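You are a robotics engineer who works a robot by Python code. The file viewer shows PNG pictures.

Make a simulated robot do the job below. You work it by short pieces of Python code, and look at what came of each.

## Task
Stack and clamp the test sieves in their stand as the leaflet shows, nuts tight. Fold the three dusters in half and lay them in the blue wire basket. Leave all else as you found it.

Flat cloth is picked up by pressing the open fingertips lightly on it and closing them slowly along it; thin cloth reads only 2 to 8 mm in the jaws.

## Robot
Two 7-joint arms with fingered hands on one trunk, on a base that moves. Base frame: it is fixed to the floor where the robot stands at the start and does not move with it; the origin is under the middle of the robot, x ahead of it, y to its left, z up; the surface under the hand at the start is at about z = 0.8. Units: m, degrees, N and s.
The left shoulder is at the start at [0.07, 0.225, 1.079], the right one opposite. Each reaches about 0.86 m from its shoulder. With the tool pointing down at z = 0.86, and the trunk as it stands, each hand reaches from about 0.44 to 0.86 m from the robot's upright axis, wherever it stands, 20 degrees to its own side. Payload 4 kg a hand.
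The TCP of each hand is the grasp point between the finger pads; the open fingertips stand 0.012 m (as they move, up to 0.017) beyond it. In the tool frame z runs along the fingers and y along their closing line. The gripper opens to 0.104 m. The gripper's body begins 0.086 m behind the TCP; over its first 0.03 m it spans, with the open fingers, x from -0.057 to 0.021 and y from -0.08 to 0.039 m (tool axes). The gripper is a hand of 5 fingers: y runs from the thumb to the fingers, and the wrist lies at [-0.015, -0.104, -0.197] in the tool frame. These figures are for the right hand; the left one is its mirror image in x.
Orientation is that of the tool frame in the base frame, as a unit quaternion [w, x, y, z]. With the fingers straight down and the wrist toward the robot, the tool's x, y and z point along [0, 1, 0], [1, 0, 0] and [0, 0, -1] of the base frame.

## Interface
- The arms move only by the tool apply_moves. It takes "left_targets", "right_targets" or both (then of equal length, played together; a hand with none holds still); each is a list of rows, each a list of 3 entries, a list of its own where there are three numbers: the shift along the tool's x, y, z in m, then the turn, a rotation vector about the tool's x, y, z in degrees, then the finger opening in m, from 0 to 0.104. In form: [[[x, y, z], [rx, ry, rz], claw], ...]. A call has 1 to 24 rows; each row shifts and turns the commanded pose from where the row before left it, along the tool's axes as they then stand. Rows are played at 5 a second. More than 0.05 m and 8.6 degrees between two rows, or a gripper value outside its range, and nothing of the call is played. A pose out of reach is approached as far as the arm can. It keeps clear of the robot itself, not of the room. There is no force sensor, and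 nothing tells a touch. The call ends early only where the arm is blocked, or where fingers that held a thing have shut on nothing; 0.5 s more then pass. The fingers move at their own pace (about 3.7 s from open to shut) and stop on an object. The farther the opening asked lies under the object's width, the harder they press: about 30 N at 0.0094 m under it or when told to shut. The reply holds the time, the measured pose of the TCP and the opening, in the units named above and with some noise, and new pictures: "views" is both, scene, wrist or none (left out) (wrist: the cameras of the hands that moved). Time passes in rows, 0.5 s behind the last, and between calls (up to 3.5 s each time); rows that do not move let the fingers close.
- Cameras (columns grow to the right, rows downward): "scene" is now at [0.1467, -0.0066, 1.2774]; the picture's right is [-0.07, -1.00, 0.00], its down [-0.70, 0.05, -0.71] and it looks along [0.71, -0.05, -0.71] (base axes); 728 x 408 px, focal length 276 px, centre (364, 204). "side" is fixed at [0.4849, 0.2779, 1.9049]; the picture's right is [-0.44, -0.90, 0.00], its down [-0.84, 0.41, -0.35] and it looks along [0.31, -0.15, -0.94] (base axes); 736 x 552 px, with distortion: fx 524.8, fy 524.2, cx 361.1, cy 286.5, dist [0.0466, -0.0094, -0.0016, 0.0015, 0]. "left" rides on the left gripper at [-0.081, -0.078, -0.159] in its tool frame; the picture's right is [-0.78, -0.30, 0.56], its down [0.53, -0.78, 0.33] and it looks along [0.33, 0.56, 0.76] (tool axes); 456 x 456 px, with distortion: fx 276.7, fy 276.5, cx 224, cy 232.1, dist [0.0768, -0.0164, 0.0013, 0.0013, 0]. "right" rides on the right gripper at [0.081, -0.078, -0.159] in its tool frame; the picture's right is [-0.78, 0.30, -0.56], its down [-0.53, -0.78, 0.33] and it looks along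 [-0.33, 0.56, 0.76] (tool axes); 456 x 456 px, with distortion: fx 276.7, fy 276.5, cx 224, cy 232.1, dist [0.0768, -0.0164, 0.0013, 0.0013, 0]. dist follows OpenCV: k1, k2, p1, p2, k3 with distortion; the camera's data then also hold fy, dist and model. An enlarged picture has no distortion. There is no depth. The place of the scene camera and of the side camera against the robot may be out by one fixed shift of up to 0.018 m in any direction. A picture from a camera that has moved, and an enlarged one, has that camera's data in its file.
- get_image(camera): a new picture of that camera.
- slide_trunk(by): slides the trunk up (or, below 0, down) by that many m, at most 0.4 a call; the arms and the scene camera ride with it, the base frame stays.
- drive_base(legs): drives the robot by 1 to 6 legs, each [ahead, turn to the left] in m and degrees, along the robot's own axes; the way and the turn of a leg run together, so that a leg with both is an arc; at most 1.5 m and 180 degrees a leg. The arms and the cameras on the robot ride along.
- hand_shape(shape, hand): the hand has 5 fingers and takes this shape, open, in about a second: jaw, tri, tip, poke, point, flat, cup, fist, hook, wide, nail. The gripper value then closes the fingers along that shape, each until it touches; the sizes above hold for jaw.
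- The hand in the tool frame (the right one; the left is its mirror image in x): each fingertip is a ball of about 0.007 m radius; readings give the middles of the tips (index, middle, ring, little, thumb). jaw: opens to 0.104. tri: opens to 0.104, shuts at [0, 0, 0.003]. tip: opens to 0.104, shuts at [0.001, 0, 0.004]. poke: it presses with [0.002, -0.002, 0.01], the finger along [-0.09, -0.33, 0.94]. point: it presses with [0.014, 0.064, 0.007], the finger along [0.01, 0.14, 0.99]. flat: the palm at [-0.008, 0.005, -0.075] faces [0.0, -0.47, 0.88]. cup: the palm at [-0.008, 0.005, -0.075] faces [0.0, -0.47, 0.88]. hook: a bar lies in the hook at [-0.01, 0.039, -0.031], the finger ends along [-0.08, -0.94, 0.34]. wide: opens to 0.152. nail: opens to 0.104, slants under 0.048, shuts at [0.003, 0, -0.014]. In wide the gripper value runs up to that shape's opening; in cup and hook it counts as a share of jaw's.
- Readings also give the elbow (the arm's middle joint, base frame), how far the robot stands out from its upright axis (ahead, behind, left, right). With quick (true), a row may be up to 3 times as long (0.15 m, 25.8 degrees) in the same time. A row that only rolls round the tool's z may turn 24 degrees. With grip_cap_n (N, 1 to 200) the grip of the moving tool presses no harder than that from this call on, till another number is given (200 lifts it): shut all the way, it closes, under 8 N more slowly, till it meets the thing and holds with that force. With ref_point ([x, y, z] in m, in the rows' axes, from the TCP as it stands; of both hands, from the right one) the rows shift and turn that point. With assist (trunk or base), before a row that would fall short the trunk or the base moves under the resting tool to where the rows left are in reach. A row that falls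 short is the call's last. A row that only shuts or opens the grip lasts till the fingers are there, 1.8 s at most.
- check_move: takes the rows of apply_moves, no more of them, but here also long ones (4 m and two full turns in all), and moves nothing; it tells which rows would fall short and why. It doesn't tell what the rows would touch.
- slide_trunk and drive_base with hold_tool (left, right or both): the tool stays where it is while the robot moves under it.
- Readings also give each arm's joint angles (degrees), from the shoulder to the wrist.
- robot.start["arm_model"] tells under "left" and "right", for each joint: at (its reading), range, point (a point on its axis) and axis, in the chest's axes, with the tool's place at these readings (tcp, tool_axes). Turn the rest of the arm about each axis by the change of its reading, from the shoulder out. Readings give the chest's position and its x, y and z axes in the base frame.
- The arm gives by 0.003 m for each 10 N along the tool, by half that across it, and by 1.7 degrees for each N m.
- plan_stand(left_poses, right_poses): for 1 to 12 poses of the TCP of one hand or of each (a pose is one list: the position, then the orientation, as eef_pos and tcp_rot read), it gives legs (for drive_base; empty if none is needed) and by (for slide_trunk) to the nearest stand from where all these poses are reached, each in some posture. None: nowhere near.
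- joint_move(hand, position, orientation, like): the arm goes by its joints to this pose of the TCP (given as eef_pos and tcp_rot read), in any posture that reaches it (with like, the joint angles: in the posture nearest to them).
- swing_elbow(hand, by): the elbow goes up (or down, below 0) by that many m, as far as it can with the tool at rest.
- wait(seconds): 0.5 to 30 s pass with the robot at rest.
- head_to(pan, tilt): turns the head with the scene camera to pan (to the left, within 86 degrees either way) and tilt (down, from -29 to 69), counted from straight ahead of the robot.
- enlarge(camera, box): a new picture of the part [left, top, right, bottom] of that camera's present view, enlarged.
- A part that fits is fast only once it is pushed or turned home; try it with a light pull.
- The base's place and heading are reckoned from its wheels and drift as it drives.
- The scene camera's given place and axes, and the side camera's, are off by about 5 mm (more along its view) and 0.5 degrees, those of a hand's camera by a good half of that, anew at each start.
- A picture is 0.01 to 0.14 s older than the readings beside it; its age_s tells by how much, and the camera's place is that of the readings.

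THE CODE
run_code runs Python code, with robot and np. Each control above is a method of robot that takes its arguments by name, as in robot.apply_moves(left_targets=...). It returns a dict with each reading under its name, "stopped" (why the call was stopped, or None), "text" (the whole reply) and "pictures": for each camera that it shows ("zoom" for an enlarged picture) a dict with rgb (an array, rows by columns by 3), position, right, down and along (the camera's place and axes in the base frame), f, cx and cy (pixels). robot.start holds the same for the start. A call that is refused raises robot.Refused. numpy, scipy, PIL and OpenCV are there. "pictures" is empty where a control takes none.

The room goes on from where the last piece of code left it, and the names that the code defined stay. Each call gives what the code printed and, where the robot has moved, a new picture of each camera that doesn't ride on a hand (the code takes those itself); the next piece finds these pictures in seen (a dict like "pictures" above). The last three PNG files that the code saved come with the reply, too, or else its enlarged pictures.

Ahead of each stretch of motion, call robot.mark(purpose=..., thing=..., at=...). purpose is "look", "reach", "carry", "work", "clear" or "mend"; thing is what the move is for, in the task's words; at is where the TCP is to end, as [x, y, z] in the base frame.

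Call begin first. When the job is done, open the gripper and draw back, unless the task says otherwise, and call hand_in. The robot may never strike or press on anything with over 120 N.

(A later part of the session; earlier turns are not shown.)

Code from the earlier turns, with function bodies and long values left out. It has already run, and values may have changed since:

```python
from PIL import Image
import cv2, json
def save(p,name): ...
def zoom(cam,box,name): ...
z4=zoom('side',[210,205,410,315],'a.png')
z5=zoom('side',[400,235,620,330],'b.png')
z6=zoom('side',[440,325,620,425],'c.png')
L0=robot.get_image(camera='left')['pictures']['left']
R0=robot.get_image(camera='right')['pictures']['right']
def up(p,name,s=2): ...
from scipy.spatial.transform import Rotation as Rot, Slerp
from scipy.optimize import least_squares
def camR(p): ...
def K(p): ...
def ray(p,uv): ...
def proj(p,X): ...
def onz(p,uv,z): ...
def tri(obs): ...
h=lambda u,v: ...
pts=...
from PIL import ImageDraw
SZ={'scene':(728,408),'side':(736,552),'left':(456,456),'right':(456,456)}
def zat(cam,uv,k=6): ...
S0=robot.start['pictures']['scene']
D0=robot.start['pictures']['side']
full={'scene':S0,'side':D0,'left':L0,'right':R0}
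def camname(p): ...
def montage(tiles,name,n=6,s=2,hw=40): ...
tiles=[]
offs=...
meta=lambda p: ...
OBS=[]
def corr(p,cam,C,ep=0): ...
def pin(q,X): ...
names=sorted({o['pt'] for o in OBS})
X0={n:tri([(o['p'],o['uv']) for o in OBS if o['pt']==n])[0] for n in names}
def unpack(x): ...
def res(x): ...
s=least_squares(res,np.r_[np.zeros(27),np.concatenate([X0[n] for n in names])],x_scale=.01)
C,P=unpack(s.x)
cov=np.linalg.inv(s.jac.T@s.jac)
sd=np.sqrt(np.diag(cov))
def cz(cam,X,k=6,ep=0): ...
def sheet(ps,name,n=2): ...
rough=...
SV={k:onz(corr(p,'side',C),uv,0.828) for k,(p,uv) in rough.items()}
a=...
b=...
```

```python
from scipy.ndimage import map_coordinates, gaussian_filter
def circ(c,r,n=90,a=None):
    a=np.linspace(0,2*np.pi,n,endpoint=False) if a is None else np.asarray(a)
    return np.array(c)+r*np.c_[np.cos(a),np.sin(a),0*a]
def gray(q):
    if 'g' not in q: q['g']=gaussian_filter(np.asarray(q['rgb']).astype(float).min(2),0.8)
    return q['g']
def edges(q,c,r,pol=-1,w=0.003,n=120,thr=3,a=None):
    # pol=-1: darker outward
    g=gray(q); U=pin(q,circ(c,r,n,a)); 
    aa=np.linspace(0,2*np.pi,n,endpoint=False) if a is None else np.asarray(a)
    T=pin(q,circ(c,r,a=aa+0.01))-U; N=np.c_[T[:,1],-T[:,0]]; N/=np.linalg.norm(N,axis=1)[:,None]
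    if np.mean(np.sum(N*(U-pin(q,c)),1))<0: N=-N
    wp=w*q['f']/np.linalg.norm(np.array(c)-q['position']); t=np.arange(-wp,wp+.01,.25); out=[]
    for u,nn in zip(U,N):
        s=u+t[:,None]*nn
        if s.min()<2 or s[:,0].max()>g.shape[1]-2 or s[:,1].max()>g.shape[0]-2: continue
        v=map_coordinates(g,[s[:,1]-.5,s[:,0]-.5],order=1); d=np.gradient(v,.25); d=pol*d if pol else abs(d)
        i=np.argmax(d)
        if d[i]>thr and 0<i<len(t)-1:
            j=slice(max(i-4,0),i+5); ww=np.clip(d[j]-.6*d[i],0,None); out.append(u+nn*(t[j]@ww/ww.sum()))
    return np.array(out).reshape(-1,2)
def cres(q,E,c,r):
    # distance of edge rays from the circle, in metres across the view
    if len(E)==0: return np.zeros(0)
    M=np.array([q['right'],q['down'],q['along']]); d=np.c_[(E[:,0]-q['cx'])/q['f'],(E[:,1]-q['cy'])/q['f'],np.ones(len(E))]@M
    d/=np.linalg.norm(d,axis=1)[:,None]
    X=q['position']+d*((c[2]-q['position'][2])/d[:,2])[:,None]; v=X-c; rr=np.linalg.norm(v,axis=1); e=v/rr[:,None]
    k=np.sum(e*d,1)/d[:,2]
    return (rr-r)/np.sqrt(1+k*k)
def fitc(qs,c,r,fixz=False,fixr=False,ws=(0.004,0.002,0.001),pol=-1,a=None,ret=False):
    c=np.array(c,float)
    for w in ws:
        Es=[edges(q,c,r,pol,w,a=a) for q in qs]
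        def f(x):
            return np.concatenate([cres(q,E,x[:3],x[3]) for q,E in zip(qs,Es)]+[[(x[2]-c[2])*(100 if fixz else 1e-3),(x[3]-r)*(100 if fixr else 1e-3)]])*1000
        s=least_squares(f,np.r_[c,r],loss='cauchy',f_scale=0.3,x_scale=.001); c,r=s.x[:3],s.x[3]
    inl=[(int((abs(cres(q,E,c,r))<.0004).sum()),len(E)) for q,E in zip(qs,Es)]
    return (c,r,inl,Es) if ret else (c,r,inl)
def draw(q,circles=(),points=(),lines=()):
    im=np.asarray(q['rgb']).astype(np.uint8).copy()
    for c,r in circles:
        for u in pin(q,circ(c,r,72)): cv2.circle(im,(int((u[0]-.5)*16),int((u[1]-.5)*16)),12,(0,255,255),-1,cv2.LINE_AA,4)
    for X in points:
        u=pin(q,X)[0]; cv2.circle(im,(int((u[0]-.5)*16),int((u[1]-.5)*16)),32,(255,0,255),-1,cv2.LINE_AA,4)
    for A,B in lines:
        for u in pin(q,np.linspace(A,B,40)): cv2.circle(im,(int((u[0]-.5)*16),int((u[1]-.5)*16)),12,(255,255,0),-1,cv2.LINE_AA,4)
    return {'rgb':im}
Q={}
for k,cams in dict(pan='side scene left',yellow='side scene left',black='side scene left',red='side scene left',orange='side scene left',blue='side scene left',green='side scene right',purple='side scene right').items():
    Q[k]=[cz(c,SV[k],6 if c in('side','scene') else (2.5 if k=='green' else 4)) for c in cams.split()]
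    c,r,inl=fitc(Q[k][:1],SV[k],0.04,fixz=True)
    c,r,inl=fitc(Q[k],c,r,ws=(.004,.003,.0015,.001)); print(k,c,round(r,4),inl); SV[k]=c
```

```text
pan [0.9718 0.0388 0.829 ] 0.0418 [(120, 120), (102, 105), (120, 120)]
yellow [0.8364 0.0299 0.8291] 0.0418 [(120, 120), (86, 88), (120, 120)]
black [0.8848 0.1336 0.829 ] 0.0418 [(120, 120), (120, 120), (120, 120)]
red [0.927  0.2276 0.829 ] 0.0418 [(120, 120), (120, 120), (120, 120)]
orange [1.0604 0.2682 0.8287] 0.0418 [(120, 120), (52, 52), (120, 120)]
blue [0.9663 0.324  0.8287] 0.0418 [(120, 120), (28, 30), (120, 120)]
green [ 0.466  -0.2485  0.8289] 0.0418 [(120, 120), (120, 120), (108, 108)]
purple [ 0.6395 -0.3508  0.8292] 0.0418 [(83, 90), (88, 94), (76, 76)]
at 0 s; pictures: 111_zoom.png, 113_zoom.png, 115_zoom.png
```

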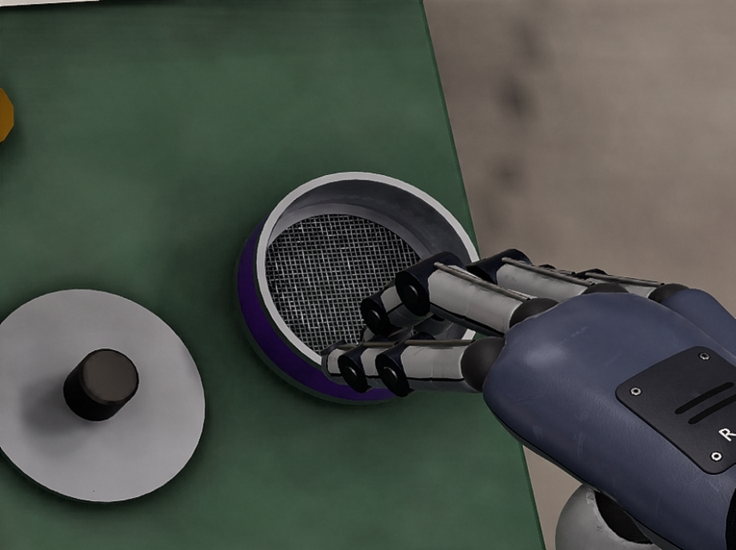

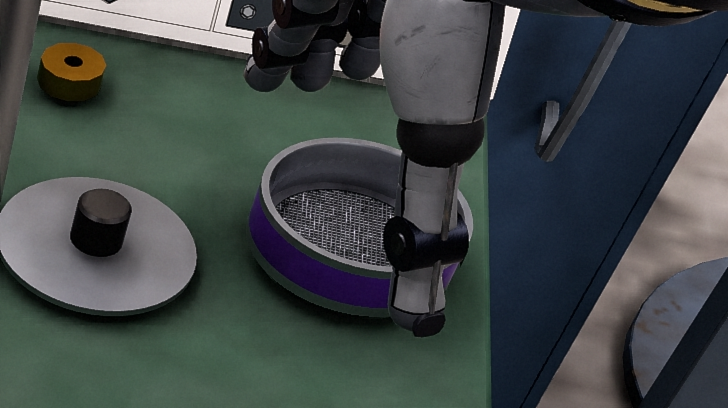

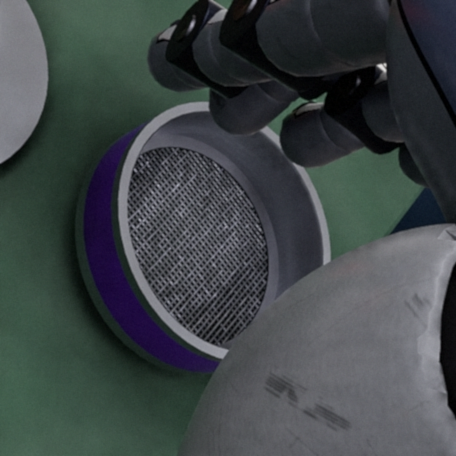

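```python
mid=(P['postL']+P['postR'])/2
Q['ring']=[cz('side',[mid[0],mid[1],.81]),cz('scene',[mid[0],mid[1],.81])]
c,r,inl=fitc(Q['ring'],[mid[0],mid[1],.809],.038,pol=1); print('ring in',c,r,inl); RING=c; rin=r
c2,r2,inl=fitc(Q['ring'],c,.046,pol=-1); print('ring out',c2,r2,inl)
print('sieve inner',fitc(Q['yellow'],SV['yellow'],.0385,pol=1,ws=(.002,.001)))
Q['lid']=[cz('side',P['knob']),cz('scene',P['knob']),cz('right',P['knob']-[0,0,.015],5)]
c,r,inl=fitc(Q['lid'],[*P['knob'][:2],.805],.0418); print('lid',c,r,inl); LID=c
print('knob',fitc(Q['lid'],P['knob'],.008,pol=0,ws=(.002,.001)))
for n in('nutL','nutR'):
    Q[n]=[cz('side',P[n]),cz('scene',P[n]),cz('left' if n=='nutL' else 'right',P[n])]
    print(n,fitc(Q[n],P[n],.004,pol=1,ws=(.002,.001)))
for n in('barL','barR'):
    Q[n]=[cz('side',P[n]),cz('scene',P[n]),cz('right',P[n])]
    print(n,fitc(Q[n],P[n],.0045,pol=1,ws=(.002,.001)))
Q['postR']=[cz('side',P['postR']-[0,0,.01]),cz('scene',P['postR']-[0,0,.01])]
y=SV['yellow']; g=SV['green']
sheet([draw(Q['ring'][1],[(RING,rin),(c2,r2),([*RING[:2],.7992],r2)]),draw(Q['green'][1],[(g,.0418),(g-[0,0,.028],.0418),([g[0],g[1],.795],.037)]),
 draw(Q['postR'][1],[(P['postR'],.003),(P['postR']-[0,0,.002],.004),(P['postR']-[0,0,.025],.008)]),draw(Q['nutR'][1],[(P['nutR'],.015),(P['nutR']-[0,0,.016],.015),(P['knob'],.01),(LID,.01),(LID-[0,0,.003],.0418)])],'a.png')
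```

```text
ring in [ 0.5377 -0.0776  0.8098] 0.03855954049759739 [(105, 106), (120, 120)]
ring out [ 0.5377 -0.0775  0.8099] 0.04625045090322326 [(90, 94), (120, 120)]
sieve inner (array([0.8365, 0.0298, 0.8289]), np.float64(0.03853858279327139), [(120, 120), (76, 88), (108, 117)])
lid [ 0.6499 -0.2453  0.8039] 0.04178242813594474 [(120, 120), (120, 120), (120, 120)]
knob (array([ 0.6499, -0.2454,  0.8253]), np.float64(0.009874638544669457), [(86, 87), (86, 96), (94, 103)])
nutL (array([1.0408, 0.1817, 0.8118]), np.float64(0.00427155660642135), [(120, 120), (120, 120), (120, 120)])
nutR (array([ 0.7645, -0.2633,  0.8121]), np.float64(0.004284826992286987), [(120, 120), (120, 120), (120, 120)])
barL (array([ 0.8154, -0.0524,  0.8176]), np.float64(0.004890184997848909), [(120, 120), (120, 120), (120, 120)])
barR (array([ 0.7595, -0.1816,  0.8179]), np.float64(0.004911141833020658), [(120, 120), (120, 120), (120, 120)])
at 0 s; pictures: a.png
```

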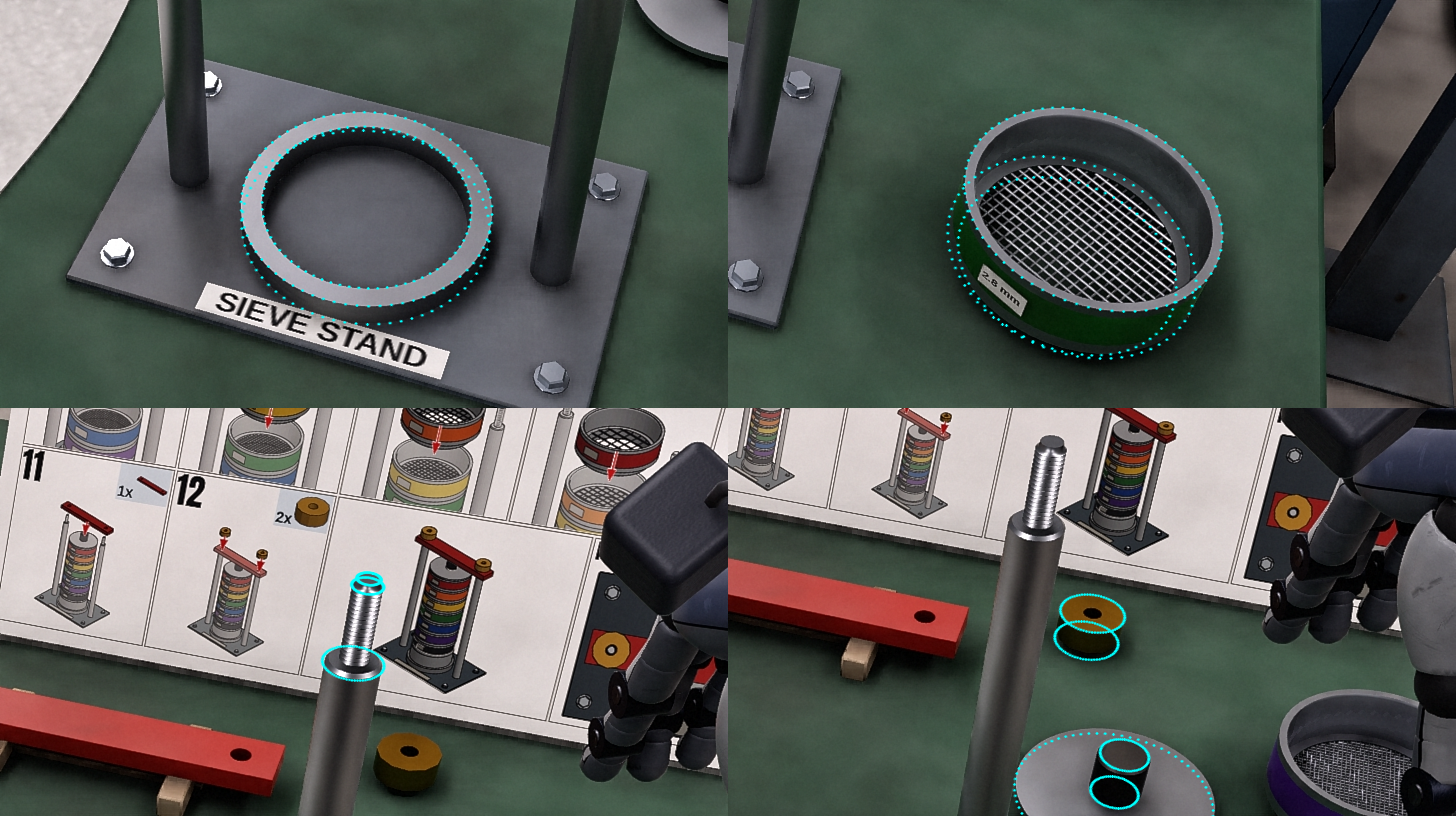

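```python
ZT=0.7955
vv=(P['postL']-P['postR'])*[1,1,0]; vv/=np.linalg.norm(vv); uu=np.array([vv[1],-vv[0],0]); TH=np.degrees(np.arctan2(uu[1],uu[0])); print(TH)
RT=np.array([uu,vv,[0,0,1]]).T; OT=np.array([*RING[:2],0])
toT=lambda X:(np.array(X)-OT)@RT
frT=lambda X:np.array(X)@RT.T+OT
Dc=corr(D0,'side',C)
for k,v in {**SV,**P,'lid':LID}.items(): print(k,toT(v))
for k,uv,z in [('tabFR',(640,446),ZT),('tabF',(5,484),ZT),('tabBL',(42,170),ZT),('tabR',(594,235),ZT),('leafL',(411,243),ZT),('leafR',(594,231),ZT),
 ('yBL',(53,332),ZT),('yBR',(171,328),ZT),('yFR',(158,459),ZT),('yFL',(29,465),ZT),('pBL',(185,325),ZT),('pBR',(300,321),ZT),('pFR',(298,451),ZT),('pFL',(173,456),ZT),('wBL',(313,318),ZT),('wBR',(426,314),ZT),('wFR',(436,442),ZT),('wFL',(313,447),ZT),
 ('bkBL',(63,176),.84),('bkBR',(218,171),.84),('bkFR',(214,302),.84),('bkFL',(45,308),.84)]:
    print(k,toT(onz(Dc,uv,z)))
Sc=corr(S0,'scene',C)
print('leaf top',toT(tri([(Dc,(416,115)),(Sc,(379,38))])[0]),toT(tri([(Dc,(632,102)),(Sc,(544,52))])[0]))
print('robot',toT([0,0,0]))
print('legs',toT(onz(Sc,(412,405),0)),toT(onz(Sc,(170,303),0)),toT(onz(Sc,(135,300),0)))
sheet([Dc],'a.png'); 
z=zoom('side',[380,440,700,552],'b.png')
```

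```text
-23.171806218745903
pan [0.3533 0.2778 0.829 ]
orange [0.3445 0.5236 0.8287]
blue [0.236  0.5378 0.8287]
red [0.2378 0.4338 0.829 ]
black [0.236  0.3307 0.829 ]
yellow [0.2324 0.2163 0.8291]
green [ 0.0013 -0.1854  0.8289]
purple [ 0.2011 -0.2112  0.8292]
barL [0.2454 0.1322 0.8177]
barR [ 0.245  -0.0084  0.8178]
boltBL [0.0452 0.0808 0.8042]
boltBR [ 0.0452 -0.081   0.8043]
boltFL [-0.0452  0.0808  0.8042]
clothFL [0.1562 0.3851 0.7973]
clothFR [0.1529 0.1331 0.7973]
knob [ 0.1692 -0.1102  0.8251]
nutL [0.3604 0.4362 0.8117]
nutR [ 0.282  -0.0816  0.8118]
pinkFR [0.1523 0.4144 0.7973]
plateBR [ 0.0598 -0.095   0.7992]
postL [-0.0012  0.0703  1.0615]
postR [-0.0012 -0.0701  1.0616]
lid [ 0.1691 -0.1101  0.8039]
tabFR [-0.1458 -0.2683  0.7955]
tabF [-0.1488  0.9942  0.7955]
tabBL [0.5703 1.0341 0.7955]
tabR [ 0.3259 -0.2754  0.7955]
leafL [0.3297 0.1513 0.7955]
leafR [ 0.3362 -0.2774  0.7955]
yBL [0.1572 0.9498 0.7955]
yBR [0.1523 0.6969 0.7955]
yFR [-0.1209  0.7022  0.7955]
yFL [-0.1163  0.9544  0.7955]
pBL [0.1575 0.6668 0.7955]
pBR [0.153  0.4137 0.7955]
pFR [-0.122   0.4212  0.7955]
pFL [-0.117   0.6727  0.7955]
wBL [0.1584 0.3848 0.7955]
wBR [0.1543 0.133  0.7955]
wFR [-0.1193  0.1395  0.7955]
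wFL [-0.116   0.3906  0.7955]
bkBL [0.5221 0.9547 0.84  ]
bkBR [0.5198 0.5971 0.84  ]
bkFR [0.1923 0.5933 0.84  ]
bkFL [0.1977 0.9481 0.84  ]
leaf top [0.4799 0.1542 1.0618] [ 0.4841 -0.272   1.063 ]
robot [-0.5248 -0.1403  0.    ]
legs [-0.1276 -0.2072  0.    ] [-0.1172  0.9837  0.    ] [-0.1617  1.1566  0.    ]
at 0 s; pictures: a.png, b.png
```

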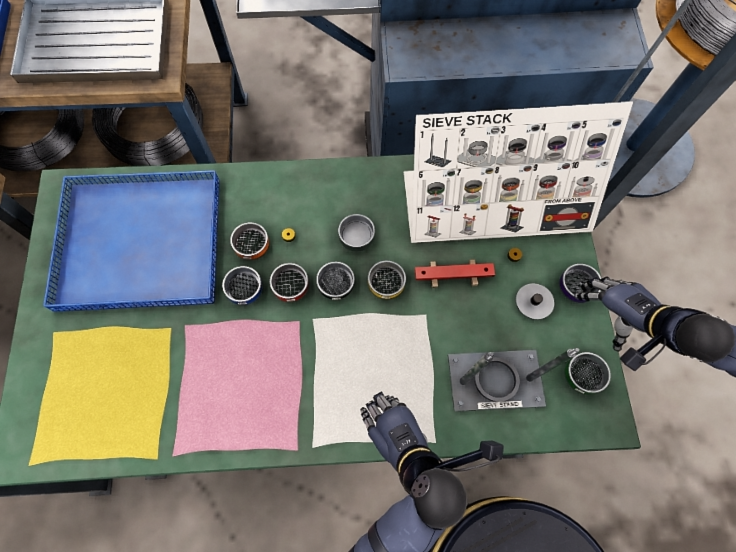

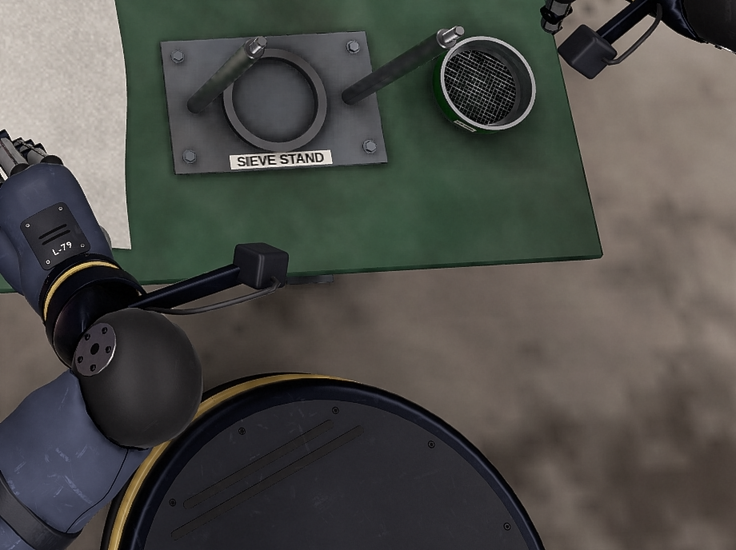

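```python
AM=robot.start['arm_model']
def rotm(a,t):
    x,y,z=a; Kx=np.array([[0,-z,y],[z,0,-x],[-y,x,0]]); return np.eye(3)+np.sin(t)*Kx+(1-np.cos(t))*Kx@Kx
ARM={}
for s_ in('left','right'):
    m=AM[s_]; ax=np.array(m['axis']); ax/=np.linalg.norm(ax,axis=1)[:,None]
    ARM[s_]=dict(q0=np.radians(m['at']),lim=np.radians(m['range']),pt=np.array(m['point']),ax=ax,tcp=np.array(m['tcp']),R=Rot.from_matrix(np.array(m['tool_axes']).T).as_matrix())
def fk(s,q):
    m=ARM[s]; R=np.eye(3); t=np.zeros(3); ps=[]; axs=[]
    for i in range(7):
        ps.append(R@m['pt'][i]+t); axs.append(R@m['ax'][i])
        Ri=rotm(m['ax'][i],q[i]-m['q0'][i]); t=t+R@(m['pt'][i]-Ri@m['pt'][i]); R=R@Ri
    return R@m['tcp']+t,R@m['R'],np.array(ps),np.array(axs)
def ik(s,p,R,q,it=60,null=0.15):
    m=ARM[s]; q=np.array(q,float); lo,hi=m['lim'].T; midq=(lo+hi)/2; hr=(hi-lo)/2
    for k in range(it):
        pp,RR,ps,axs=fk(s,q); e=np.r_[p-pp,0.3*Rot.from_matrix(R@RR.T).as_rotvec()]
        J=np.r_[np.cross(axs,pp-ps).T,0.3*axs.T]; Jp=J.T@np.linalg.inv(J@J.T+1e-4*np.eye(6))
        g=-((q-midq)/hr)**7
        dq=Jp@e+(null*(np.eye(7)-Jp@J)@g if k<it-8 else 0); n=np.abs(dq).max()
        q=np.clip(q+dq*min(1,.3/max(n,1e-9)),lo,hi)
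        if n<1e-4: break
    pp,RR,ps,axs=fk(s,q); err=np.linalg.norm(np.r_[p-pp,0.3*Rot.from_matrix(R@RR.T).as_rotvec()])
    return q,err,np.degrees(np.minimum(q-lo,hi-q)).min(),ps
RD=np.array([[0,1,0],[1,0,0],[0,0,-1.]]).T
Rz=lambda d:Rot.from_euler('z',d,degrees=True).as_matrix()
Ry=lambda d:Rot.from_euler('y',d,degrees=True).as_matrix()
Rx=lambda d:Rot.from_euler('x',d,degrees=True).as_matrix()
def inchest(base,cz_,p,R):
    Rb=Rz(base[2]); return Rb.T@(np.array(p)-[base[0],base[1],cz_]),Rb.T@R
tg={'left':[('pan',[.353,.278,.82],0),('orange',[.3445,.524,.82],10),('blue',[.236,.538,.82],0),('nutL',[.36,.436,.81],10),('st0',[0,0,.83],0),('stF',[-.11,0.0,.86],0),('st7',[0,0,1.03],0),('post',[0,.07,1.09],0)],
'right':[('purple',[.201,-.211,.82],0),('green',[0,-.185,.82],0),('bar',[.245,.062,.815],0),('nutR',[.282,-.082,.81],0),('st0',[0,0,.87],0),('stF',[-.11,0,.9],0),('barup',[0,0,1.09],0)]}
def evalbase(base,cz_,verbose=False):
    worst=99
    for s in tg:
        for n,p,yaw in tg[s]:
            q,e,mg,ps=ik(s,*inchest(base,cz_,p,Rz(yaw)@RD),ARM[s]['q0'])
            sc=mg if e<1e-3 else -e*1000
            if verbose: print(s,n,np.degrees(q).round(),round(e,4),round(mg),'elbow',ps[3].round(2),'wrist',ps[5].round(2))
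            worst=min(worst,sc)
    return worst
for cz_ in(1.08,1.16):
  for u in(-.5,-.45):
    for hd in(-10,0,10):
        print(cz_,u,hd,[round(evalbase((u,v,hd),cz_)) for v in(0,.05,.1,.15,.2,.25)])
```

```text
1.08 -0.5 -10 [-164, -98, -35, -21, -38, -72]
1.08 -0.5 0 [-114, -93, -74, -63, -65, -77]
1.08 -0.5 10 [-156, -136, -118, -109, -112, -153]
1.08 -0.45 -10 [-26, 6, 0, -30, -46, -43]
1.08 -0.45 0 [-60, -37, -59, -95, -110, -108]
1.08 -0.45 10 [-101, -79, -124, -158, -197, -189]
1.16 -0.5 -10 [-165, -98, -50, -46, -49, -123]
1.16 -0.5 0 [-139, -118, -99, -88, -85, -96]
1.16 -0.5 10 [-184, -163, -145, -135, -133, -165]
1.16 -0.45 -10 [-91, -17, 2, -17, -34, -32]
1.16 -0.45 0 [-74, -55, -46, -84, -103, -101]
1.16 -0.45 10 [-126, -104, -112, -157, -193, -179]
at 0 s; pictures: none, as the robot has not moved
```

```python
print(evalbase((-.46,.08,-10),1.08,True))
def pose(pT,yaw=0,Rex=np.eye(3)):
    R=RT@Rz(yaw)@Rex@RD; q=Rot.from_matrix(R).as_quat(); return list(map(float,frT(pT)))+[float(q[3]),float(q[0]),float(q[1]),float(q[2])]
r=robot.plan_stand(left_poses=[pose(p,y) for n,p,y in tg['left']],right_poses=[pose(p,y) for n,p,y in tg['right']]); print(r['text'] if isinstance(r,dict) else r)
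r=robot.plan_stand(left_poses=[pose(p,y) for n,p,y in tg['left']]); print(r['text'] if isinstance(r,dict) else r)
```

```text
left pan [ 75.  31. -66.  46.  54. -58.  26.] 0.0 44 elbow [ 0.35  0.38 -0.07] wrist [ 0.66  0.33 -0.06]
left orange [ 78.  39. -59.  19.  67. -51.  -3.] 0.0 17 elbow [ 0.33  0.42 -0.05] wrist [ 0.61  0.56 -0.06]
left blue [ 62.  69. -61.  68.  76. -52.   8.] 0.0 63 elbow [ 0.19  0.53 -0.05] wrist [ 0.5   0.57 -0.06]
left nutL [ 75.  37. -62.  31.  59. -53.  15.] 0.0 29 elbow [ 0.34  0.41 -0.06] wrist [ 0.64  0.47 -0.07]
left st0 [  93.   17. -103.  116.   53.  -92.  113.] 0.0 23 elbow [0.39 0.3  0.01] wrist [ 0.36 -0.   -0.05]
left stF [ 110.    4. -108.  130.   69.  -92.  137.] 0.0 14 elbow [0.38 0.23 0.11] wrist [ 0.25 -0.02 -0.02]
left st7 [125.  17. -99. 111.  86. -88. 101.] 0.0 27 elbow [0.33 0.3  0.18] wrist [ 0.36 -0.    0.15]
left post [133.  30. -97. 114.  93. -90.  92.] 0.0 25 elbow [0.29 0.37 0.2 ] wrist [0.35 0.07 0.21]
right purple [  85.   33.  -93.   74. -115.   53. -140.] 0.0 32 elbow [ 0.35 -0.39 -0.03] wrist [ 0.6  -0.2  -0.06]
right green [  68.   57.  -77.  124. -135.   72. -119.] 0.0 20 elbow [ 0.26 -0.49 -0.07] wrist [ 0.4  -0.21 -0.06]
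right bar [  86.   -8.  -98.   44. -116.   56. -127.] 0.0 15 elbow [ 0.39 -0.16 -0.03] wrist [ 0.6   0.07 -0.07]
right nutR [  85.    4.  -95.   40. -109.   50. -145.] 0.0 27 elbow [ 0.4  -0.23 -0.03] wrist [ 0.66 -0.06 -0.07]
right st0 [  96.   24.  -98.  120. -126.   81.  -89.] 0.0 24 elbow [ 0.38 -0.34  0.03] wrist [ 0.37 -0.03 -0.01]
right stF [ 110.   22. -102.  140. -117.   85.  -68.] 0.0 4 elbow [ 0.37 -0.33  0.11] wrist [ 0.26 -0.05  0.02]
right barup [ 124.   23.  -89.  108.  -92.   85. -104.] 0.0 30 elbow [ 0.33 -0.34  0.17] wrist [ 0.37 -0.03  0.21]
4.0027600843678295
legs: [[0.0, 45.0], [0.3182, 0.0], [0.0, -75.0]]
by: -0.2
legs: [[0.0, 45.0], [0.3182, 0.0], [0.0, -105.0]]
by: 0.0
at 0 s; pictures: scene, side
```

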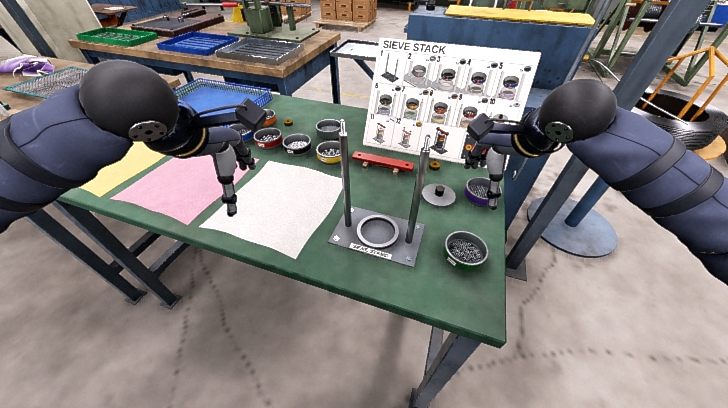

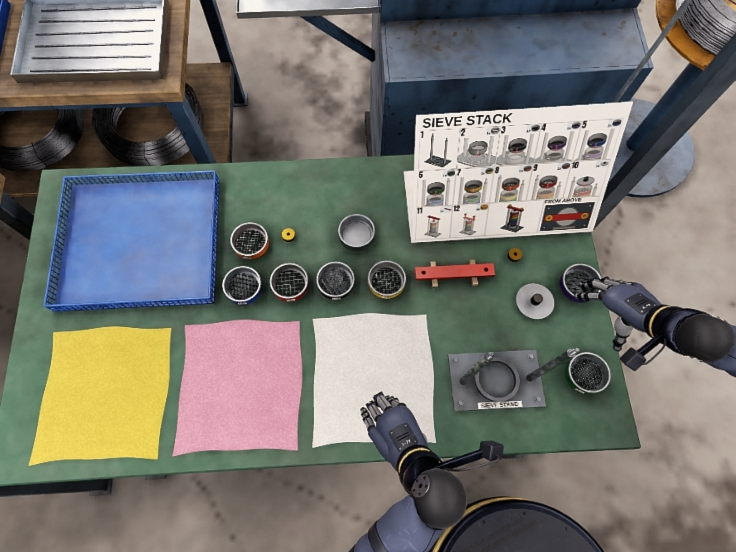

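```python
def segd(a,b,c,d):
    t=np.linspace(0,1,25)[:,None]; A=a+(b-a)*t; B=c+(d-c)*t
    return np.linalg.norm(A[:,None]-B[None],axis=2).min()
def clear(base,cz_,ps):
    W=ps@Rz(base[2]).T+[base[0],base[1],cz_]
    return min(segd(W[3],W[5],np.array([0,v,.8]),np.array([0,v,1.062])) for v in(.07,-.07))
tg={'left':[('pan',[.353,.278,.82],5),('orange',[.3445,.524,.82],20),('blue',[.236,.538,.82],0),('nutL',[.36,.436,.806],15),('st0',[0,0,.83],0),('st1',[0,0,.86],0),('back',[.11,0.0,.96],0),('st7',[0,0,1.03],0),('post',[0,.07,1.09],0)],
'right':[('purple',[.201,-.211,.82],0),('green',[0,-.185,.82],0),('bar',[.245,.062,.815],0),('nutR',[.282,-.082,.81],0),('st0',[0,0,.885],0),('barup',[0,0,1.09],0)]}
def ev(base,cz_):
    out=[]
    for s in tg:
        for n,p,yaw in tg[s]:
            q,e,mg,ps=ik(s,*inchest(base,cz_,p,Rz(yaw)@RD),ARM[s]['q0'])
            out.append((mg if e<1e-3 else -e*1000,s[0]+n,clear(base,cz_,ps)))
    w=min(out); c=min(out,key=lambda o:o[2]); return f'{w[0]:.0f} {w[1]} {c[2]:.3f} {c[1]}'
for u in(-.48,-.46,-.44):
    for hd in(-20,-12,-5):
        print(u,hd,[ev((u,v,hd),1.08) for v in(.04,.08,.12,.16)])
def q2R(q): return Rot.from_quat([q[1],q[2],q[3],q[0]]).as_matrix()
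ST=dict(robot.start)
def chk(s,poses,p0=None,R0_=None):
    p=np.array(ST[s+'_eef_pos']); R=q2R(ST[s+'_tcp_rot']); rows=[]
    for pp,RR in poses:
        rows.append([list(R.T@(pp-p)),list(np.degrees(Rot.from_matrix(R.T@RR).as_rotvec())),0.1]); p,R=pp,RR
    return robot.check_move(**{s+'_targets':rows})
base=(-.46,.09,-12)
for s in tg:
    ps=[inchest(base,0,p,Rz(y)@RD) for n,p,y in tg[s]]
    print(s,chk(s,ps)['text'])
print(chk('left',[inchest(base,0,p,RD) for p in([-.09,.2,.88],[-.09,.07,.88],[-.08,0,.88],[0,0,.86])])['text'])
```

```text
-0.48 -20 ['-247 rbar 0.082 rnutR', '-191 rbar 0.043 rbar', '-145 rbar 0.004 rbar', '-81 rbar 0.034 rnutR']
-0.48 -12 ['-137 rbar 0.019 rbar', '-8 lorange 0.043 rbar', '3 rnutR 0.035 rbar', '-9 rnutR 0.030 rnutR']
-0.48 -5 ['-50 lorange 0.010 rbar', '-34 lorange 0.006 rbar', '-21 lnutL 0.007 rbar', '-16 lnutL 0.011 rbar']
-0.46 -20 ['-220 rbar 0.078 lst0', '-146 rbar 0.022 rbar', '-20 rbar 0.044 rbar', '-25 rnutR 0.038 rnutR']
-0.46 -12 ['-1 lorange 0.021 rbar', '11 rbar 0.014 rbar', '18 rbar 0.014 rbar', '15 rnutR 0.017 rbar']
-0.46 -5 ['-28 lorange 0.013 rbar', '-9 lorange 0.014 rbar', '17 rst0 0.011 rbar', '15 rst0 0.006 rbar']
-0.44 -20 ['-109 rbar 0.031 rbar', '-19 rbar 0.020 rbar', '6 rbar 0.027 rbar', '7 rnutR 0.029 rbar']
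-0.44 -12 ['8 rbar 0.006 rbar', '15 rbar 0.007 rbar', '19 rst0 0.006 rbar', '17 rst0 0.004 rbar']
-0.44 -5 ['-2 lorange 0.030 rbar', '12 rgreen 0.029 rbar', '13 rst0 0.024 rbar', '11 rst0 0.018 rbar']
left every row is in reach
left fingertips at the last pose, as now bent (base frame): [[0.512, 0.082, 1.087], [0.509, 0.099, 1.086], [0.507, 0.116, 1.09], [0.5, 0.13, 1.109], [0.396, 0.064, 1.088]]
right every row is in reach
right fingertips at the last pose, as now bent (base frame): [[0.524, 0.026, 1.087], [0.529, 0.009, 1.086], [0.532, -0.008, 1.09], [0.534, -0.023, 1.109], [0.411, -0.005, 1.088]]
left hand would fall short: row 1, 2 (row 1: joint 4 at its end (1 is at the shoulder); short by 0.074 m and 4.0 degrees; another posture of the arm reaches the last pose; with assist the robot looks for a place from which the rows are in reach)
left fingertips at the last pose, as now bent (base frame): [[0.527, 0.014, 0.857], [0.524, 0.031, 0.856], [0.522, 0.047, 0.86], [0.515, 0.062, 0.879], [0.411, -0.005, 0.858]]
at 0 s; pictures: scene, side
```

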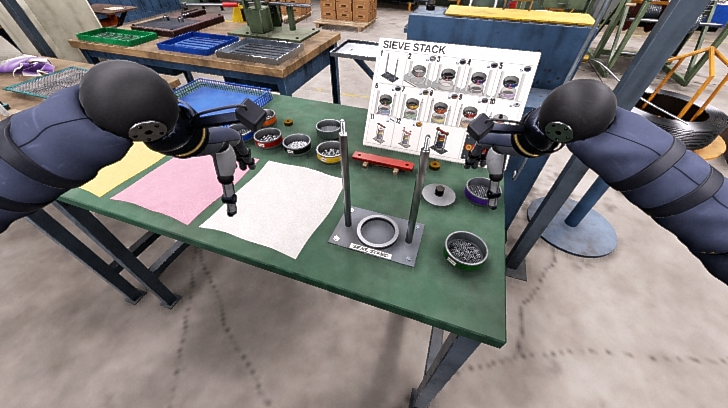

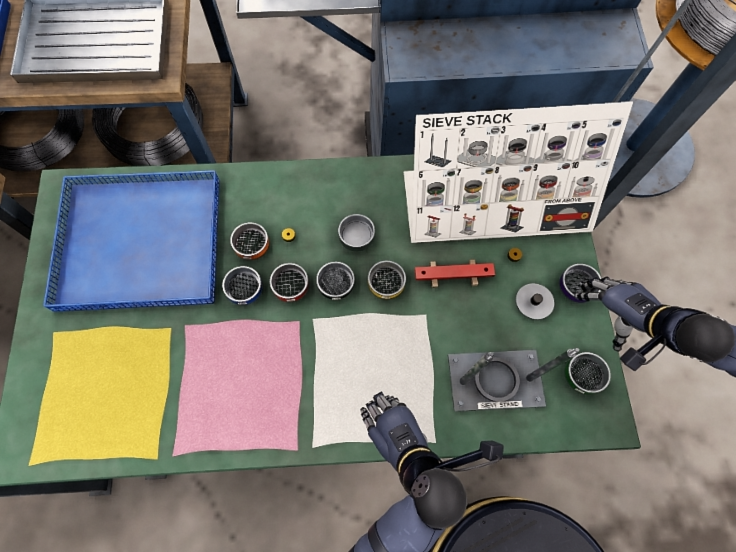

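```python
tg={'left':[('pan',[.353,.278,.82],0),('orange',[.3445,.524,.82],20),('blue',[.236,.538,.82],0),('nutL',[.36,.436,.806],15),('st0',[0,0,.83],0),('st1',[0,0,.86],0),('back',[.11,0.0,.96],0),('st7',[0,0,1.03],0),('post',[0,.07,1.09],0),('bar',[.245,.062,.815],0)],
'right':[('purple',[.201,-.211,.82],10),('green',[0,-.185,.82],0),('lid',[.169,-.11,.815],25),('nutR',[.282,-.082,.81],25),('st0',[0,0,.885],0)]}
for u in(-.48,-.465,-.45):
    for hd in(-20,-15,-10):
        print(u,hd,[ev((u,v,hd),1.08) for v in(.06,.09,.12,.15)])
```

```text
-0.48 -20 ['-189 rnutR 0.072 rnutR', '-209 rnutR 0.050 rnutR', '-195 rnutR 0.065 rnutR', '-229 rnutR 0.042 rnutR']
-0.48 -15 ['-144 rnutR 0.087 lst0', '-210 rnutR 0.050 rnutR', '-226 rnutR 0.041 rnutR', '-242 rnutR 0.031 rnutR']
-0.48 -10 ['-173 rnutR 0.079 rnutR', '-185 rnutR 0.073 rnutR', '-203 rnutR 0.064 rnutR', '-196 rnutR 0.067 rnutR']
-0.465 -20 ['-165 rnutR 0.078 lst0', '-137 rnutR 0.077 lst0', '-226 rnutR 0.043 rnutR', '-242 rnutR 0.031 rnutR']
-0.465 -15 ['-125 rnutR 0.083 lst0', '-140 rnutR 0.082 lst0', '-158 rnutR 0.082 lst0', '-176 rnutR 0.073 rnutR']
-0.465 -10 ['-114 rnutR 0.088 lst0', '-132 rnutR 0.087 lst0', '-157 rnutR 0.087 rnutR', '-193 rnutR 0.070 rnutR']
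-0.45 -20 ['-159 rnutR 0.073 lst0', '-204 rnutR 0.065 rnutR', '-164 rnutR 0.072 lst0', '-181 rnutR 0.070 rnutR']
-0.45 -15 ['-148 rnutR 0.078 lst0', '-164 rnutR 0.077 lst0', '-188 rnutR 0.073 rnutR', '-212 rnutR 0.061 rnutR']
-0.45 -10 ['-61 rnutR 0.083 lst0', '-79 rnutR 0.083 lst0', '-102 rnutR 0.083 lst0', '-129 rnutR 0.084 lst0']
at 0 s; pictures: none, as the robot has not moved
```

```python
for base in[(-.46,.10,-12),(-.46,.12,-10),(-.45,.10,-10)]:
    print(base)
    for s,yaws in(('right',(-15,0,8,15)),('left',(-45,-30,-15,0))):
        for y in yaws:
            q,e,mg,ps=ik(s,*inchest(base,1.08,[.282,-.082,.81],Rz(y)@RD),ARM[s]['q0'],it=150)
            print(' ',s,y,np.degrees(q).round(),round(e,4),round(mg),round(clear(base,1.08,ps),3))
tg['right'].pop(3)
for u in(-.48,-.465,-.45):
    for hd in(-20,-15,-10):
        print(u,hd,[ev((u,v,hd),1.08) for v in(.06,.09,.12,.15)])
```

```text
(-0.46, 0.1, -12)
  right -15 [  86.   -2. -101.   34. -111.   54. -130.] 0.0 21 0.06
  right 0 [  86.    2.  -99.   36. -102.   48. -150.] 0.0001 22 0.081
  right 8 [  85.    2.  -97.   34.  -97.   46. -164.] 0.0002 8 0.09
  right 15 [  84.    2.  -93.   31.  -92.   46. -172.] 0.0281 0 0.094
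  left -45 [ 82. -13. -68.   7.  76. -49. -18.] 0.0023 5 0.044
  left -30 [ 80.  -9. -75.  21.  62. -51.  14.] 0.0 14 0.053
  left -15 [ 81. -11. -77.  20.  53. -55.  35.] 0.0 12 0.034
  left 0 [ 82. -18. -80.  12.  48. -58.  51.] 0.0047 5 0.001
(-0.46, 0.12, -10)
  right -15 [  87.    5. -102.   41. -112.   54. -128.] 0.0 28 0.065
  right 0 [  87.    8. -100.   42. -103.   47. -148.] 0.0 24 0.085
  right 8 [  86.    9.  -98.   40.  -97.   45. -162.] 0.0001 10 0.093
  right 15 [  84.    9.  -94.   37.  -92.   46. -172.] 0.0181 0 0.098
  left -45 [ 80. -11. -82.  19.  82. -48.  -7.] 0.0304 12 0.069
  left -30 [ 82. -13. -89.  19.  75. -48.  16.] 0.0211 10 0.053
  left -15 [ 82. -15. -91.  19.  64. -52.  38.] 0.0215 8 0.036
  left 0 [ 82. -16. -88.  19.  52. -60.  57.] 0.0404 7 0.03
(-0.45, 0.1, -10)
  right -15 [  88.    6. -102.   46. -114.   55. -123.] 0.0 29 0.077
  right 0 [  87.    9. -101.   47. -106.   48. -142.] 0.0 30 0.097
  right 8 [  87.   10. -100.   45. -100.   45. -155.] 0.0001 17 0.106
  right 15 [  86.   10.  -97.   43.  -95.   45. -168.] 0.0001 4 0.113
  left -45 [ 82. -15. -69.   7.  76. -49. -17.] 0.0018 5 0.046
  left -30 [ 80. -11. -76.  22.  63. -51.  15.] 0.0 12 0.056
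  left -15 [ 81. -14. -79.  21.  53. -55.  36.] 0.0 9 0.036
  left 0 [ 82. -20. -81.  11.  48. -59.  51.] 0.0047 3 0.002
-0.48 -20 ['1 rlid 0.083 lst0', '-16 rlid 0.082 lst0', '-41 rlid 0.081 lst0', '-76 rpurple 0.082 lst0']
-0.48 -15 ['-6 lorange 0.087 lst0', '3 rlid 0.086 lst0', '-12 rlid 0.086 lst0', '-40 rlid 0.087 lst0']
-0.48 -10 ['-24 lorange 0.092 lst0', '-11 lorange 0.091 lst0', '2 rlid 0.091 lst0', '-16 rlid 0.092 lst0']
-0.465 -20 ['6 rlid 0.078 lst0', '1 rlid 0.077 lst0', '-19 rlid 0.077 lst0', '-48 rlid 0.077 lst0']
-0.465 -15 ['11 rlid 0.083 lst0', '7 rlid 0.082 lst0', '1 rlid 0.082 lst0', '-21 rlid 0.083 lst0']
-0.465 -10 ['-4 lorange 0.088 lst0', '11 rlid 0.087 lst0', '6 rlid 0.087 lst0', '0 rlid 0.088 lst0']
-0.45 -20 ['10 rlid 0.073 lst0', '5 rlid 0.072 lst0', '0 rlid 0.072 lst0', '-28 rlid 0.073 lst0']
-0.45 -15 ['15 rlid 0.078 lst0', '10 rlid 0.077 lst0', '5 rlid 0.077 lst0', '-3 rlid 0.079 lst0']
-0.45 -10 ['17 rgreen 0.083 lst0', '14 rlid 0.083 lst0', '9 rlid 0.083 lst0', '3 rlid 0.084 lst0']
at 0 s; pictures: none, as the robot has not moved
```

```python
def upd(r):
    for k,v in r.items():
        if k not in('pictures',): ST[k]=v
    if r.get('stopped'): print('STOPPED',r['stopped'])
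    return r
B=frT([-.455,.10,0]); x,y,hd=ST['robot x, y, heading']
d=B[:2]-[x,y]; a=np.degrees(np.arctan2(d[1],d[0])); legs=[[0,float(a-hd)],[float(np.linalg.norm(d)),0],[0,float(TH-11-a)]]; print(legs)
robot.mark(purpose='reach',thing='sieve pan',at=[float(v) for v in SV['pan']-[0,0,.009]])
r=upd(robot.slide_trunk(by=0.17)); print(r['right_eef_pos'],r['right_elbow'],r['left_eef_pos'])
if r['right_eef_pos'][2]>1.095:
    r=upd(robot.drive_base(legs=legs)); print(r['text'])
```

```text
[[0, 50.40981250078443], [0.2516283492369075, 0], [0, -84.58161871953033]]
[0.5448, -0.2755, 1.1021] [0.243, -0.497, 1.176] [0.5262, 0.1682, 1.1364]
t: 10.7
left_eef_pos: [0.6746, 0.0148, 1.1366]
left_tcp_rot: [-0.001, 0.893, 0.45, 0.0]
left_gripper_width: 0.1037
left_shape: jaw
left_fingertips: [[-0.0061, 0.0582, 0.0026], [0.0113, 0.0596, 0.0042], [0.0284, 0.06, 0.0003], [0.0424, 0.0568, -0.0193], [-0.0005, -0.0594, 0.002]]
left_joint angles: [80.5, 45.9, -62.2, 118.1, 59.1, -96.6, 62.6]
left_elbow: [0.669, 0.369, 1.219]
right_eef_pos: [0.4251, -0.3525, 1.103]
right_tcp_rot: [0.0, 0.893, 0.45, 0.0]
right_gripper_width: 0.1037
right_shape: jaw
right_fingertips: [[0.0055, 0.0581, 0.0029], [-0.011, 0.0588, 0.0045], [-0.0279, 0.0595, -0.0008], [-0.0429, 0.0566, -0.0194], [-0.0003, -0.0587, 0.0028]]
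right_joint angles: [62.8, 57.8, -46.3, 114.8, -122.7, 88.5, -135.3]
right_elbow: [0.051, -0.351, 1.176]
trunk travel left (down, up): [-0.745, 0.195]
robot x, y, heading: [0.1504, 0.193, -37.0]
stands out: [0.62, 0.27, 0.52, 0.58]
chest position: [0.1519, 0.1927, 1.2497]
chest axes: [[0.8032, -0.5957, -0.0002], [0.5957, 0.8032, -0.0005], [0.0004, 0.0003, 1.0]]
head pan, tilt: [-3.8, 44.9]
at 11 s; pictures: scene, side
```

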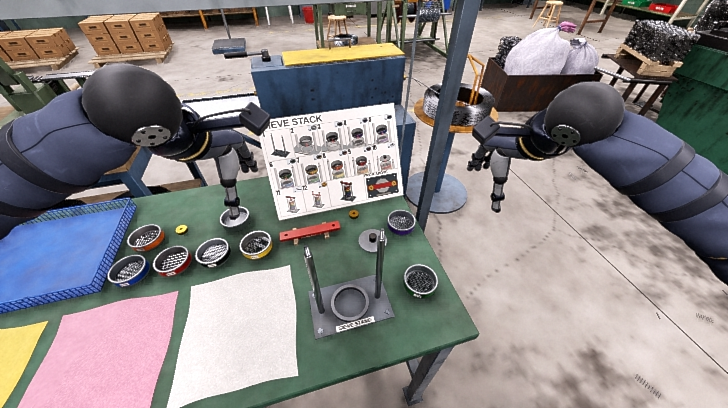

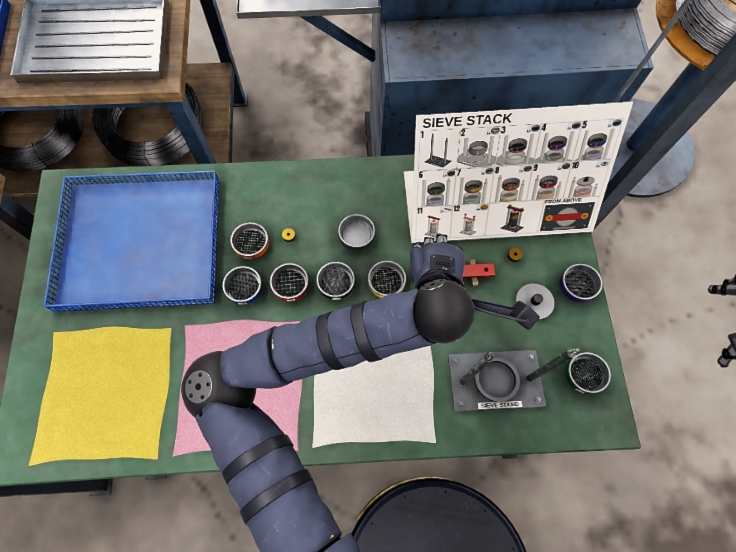

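```python
FE={k:dict(r=.0418,pol=-1) for k in SV}
for k in SV: P[k]=SV[k]
P['ring']=RING.copy(); FE['ring']=dict(r=.03856,pol=1); P['lid']=LID.copy(); FE['lid']=dict(r=.0418,pol=-1)
for k in('nutL','nutR'): FE[k]=dict(r=.00428,pol=1)
for k in('barL','barR'): FE[k]=dict(r=.0049,pol=1)
def addobs(q,n,ws=(.002,.001),minin=40,add=True,name=None):
    f=FE[n]
    try: c,r,inl=fitc([q],P[n],f['r'],fixz=True,fixr=True,ws=ws,pol=f['pol'])
    except Exception as e: return None
    if inl[0][0]<minin or inl[0][0]<.6*inl[0][1]: return None
    if add: OBS.append(dict(pt=name or n,cam=q['cam'],p=q['raw'],uv=pin(q,c)[0],ep=q['ep'],n=inl[0][0]))
    return c
OBS=[o for o in OBS if o['pt'] not in FE]
for n in FE:
    for q in Q[n]: addobs(q,n)
print(len(OBS))
C['ep1']=np.zeros(3); EP=1
def visible(f,X,m=12):
    Y=(X-f['position'])@camR(f)
    if Y[2]<.03: return False
    u=proj(f,X)[0]; H,W=f['rgb'].shape[:2]; return m<u[0]<W-m and m<u[1]<H-m and abs(Y[0]/Y[2])<1.5 and abs(Y[1]/Y[2])<1.2
def shot(cam,X,size=.12,f=None):
    f=f or robot.get_image(camera=cam)['pictures'][cam]; fc=corr(f,cam,C,EP)
    if not visible(fc,np.array(X)): return None
    px=size*f['f']/((X-fc['position'])@fc['along']); k=float(np.clip(min(SZ[cam])/px,1.2,6))
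    z=zat(cam,proj(fc,X)[0],k); q=corr(z,cam,C,EP); q['raw']=meta(z); q['cam']=cam; q['ep']=EP; return q
qs=[shot('scene',P[n]) for n in('ring','green','blue','purple')]
sheet([draw(q,[(P[n],FE[n]['r']) for n in FE]) for q in qs],'a.png')
```

```text
65
at 11 s; pictures: a.png
```

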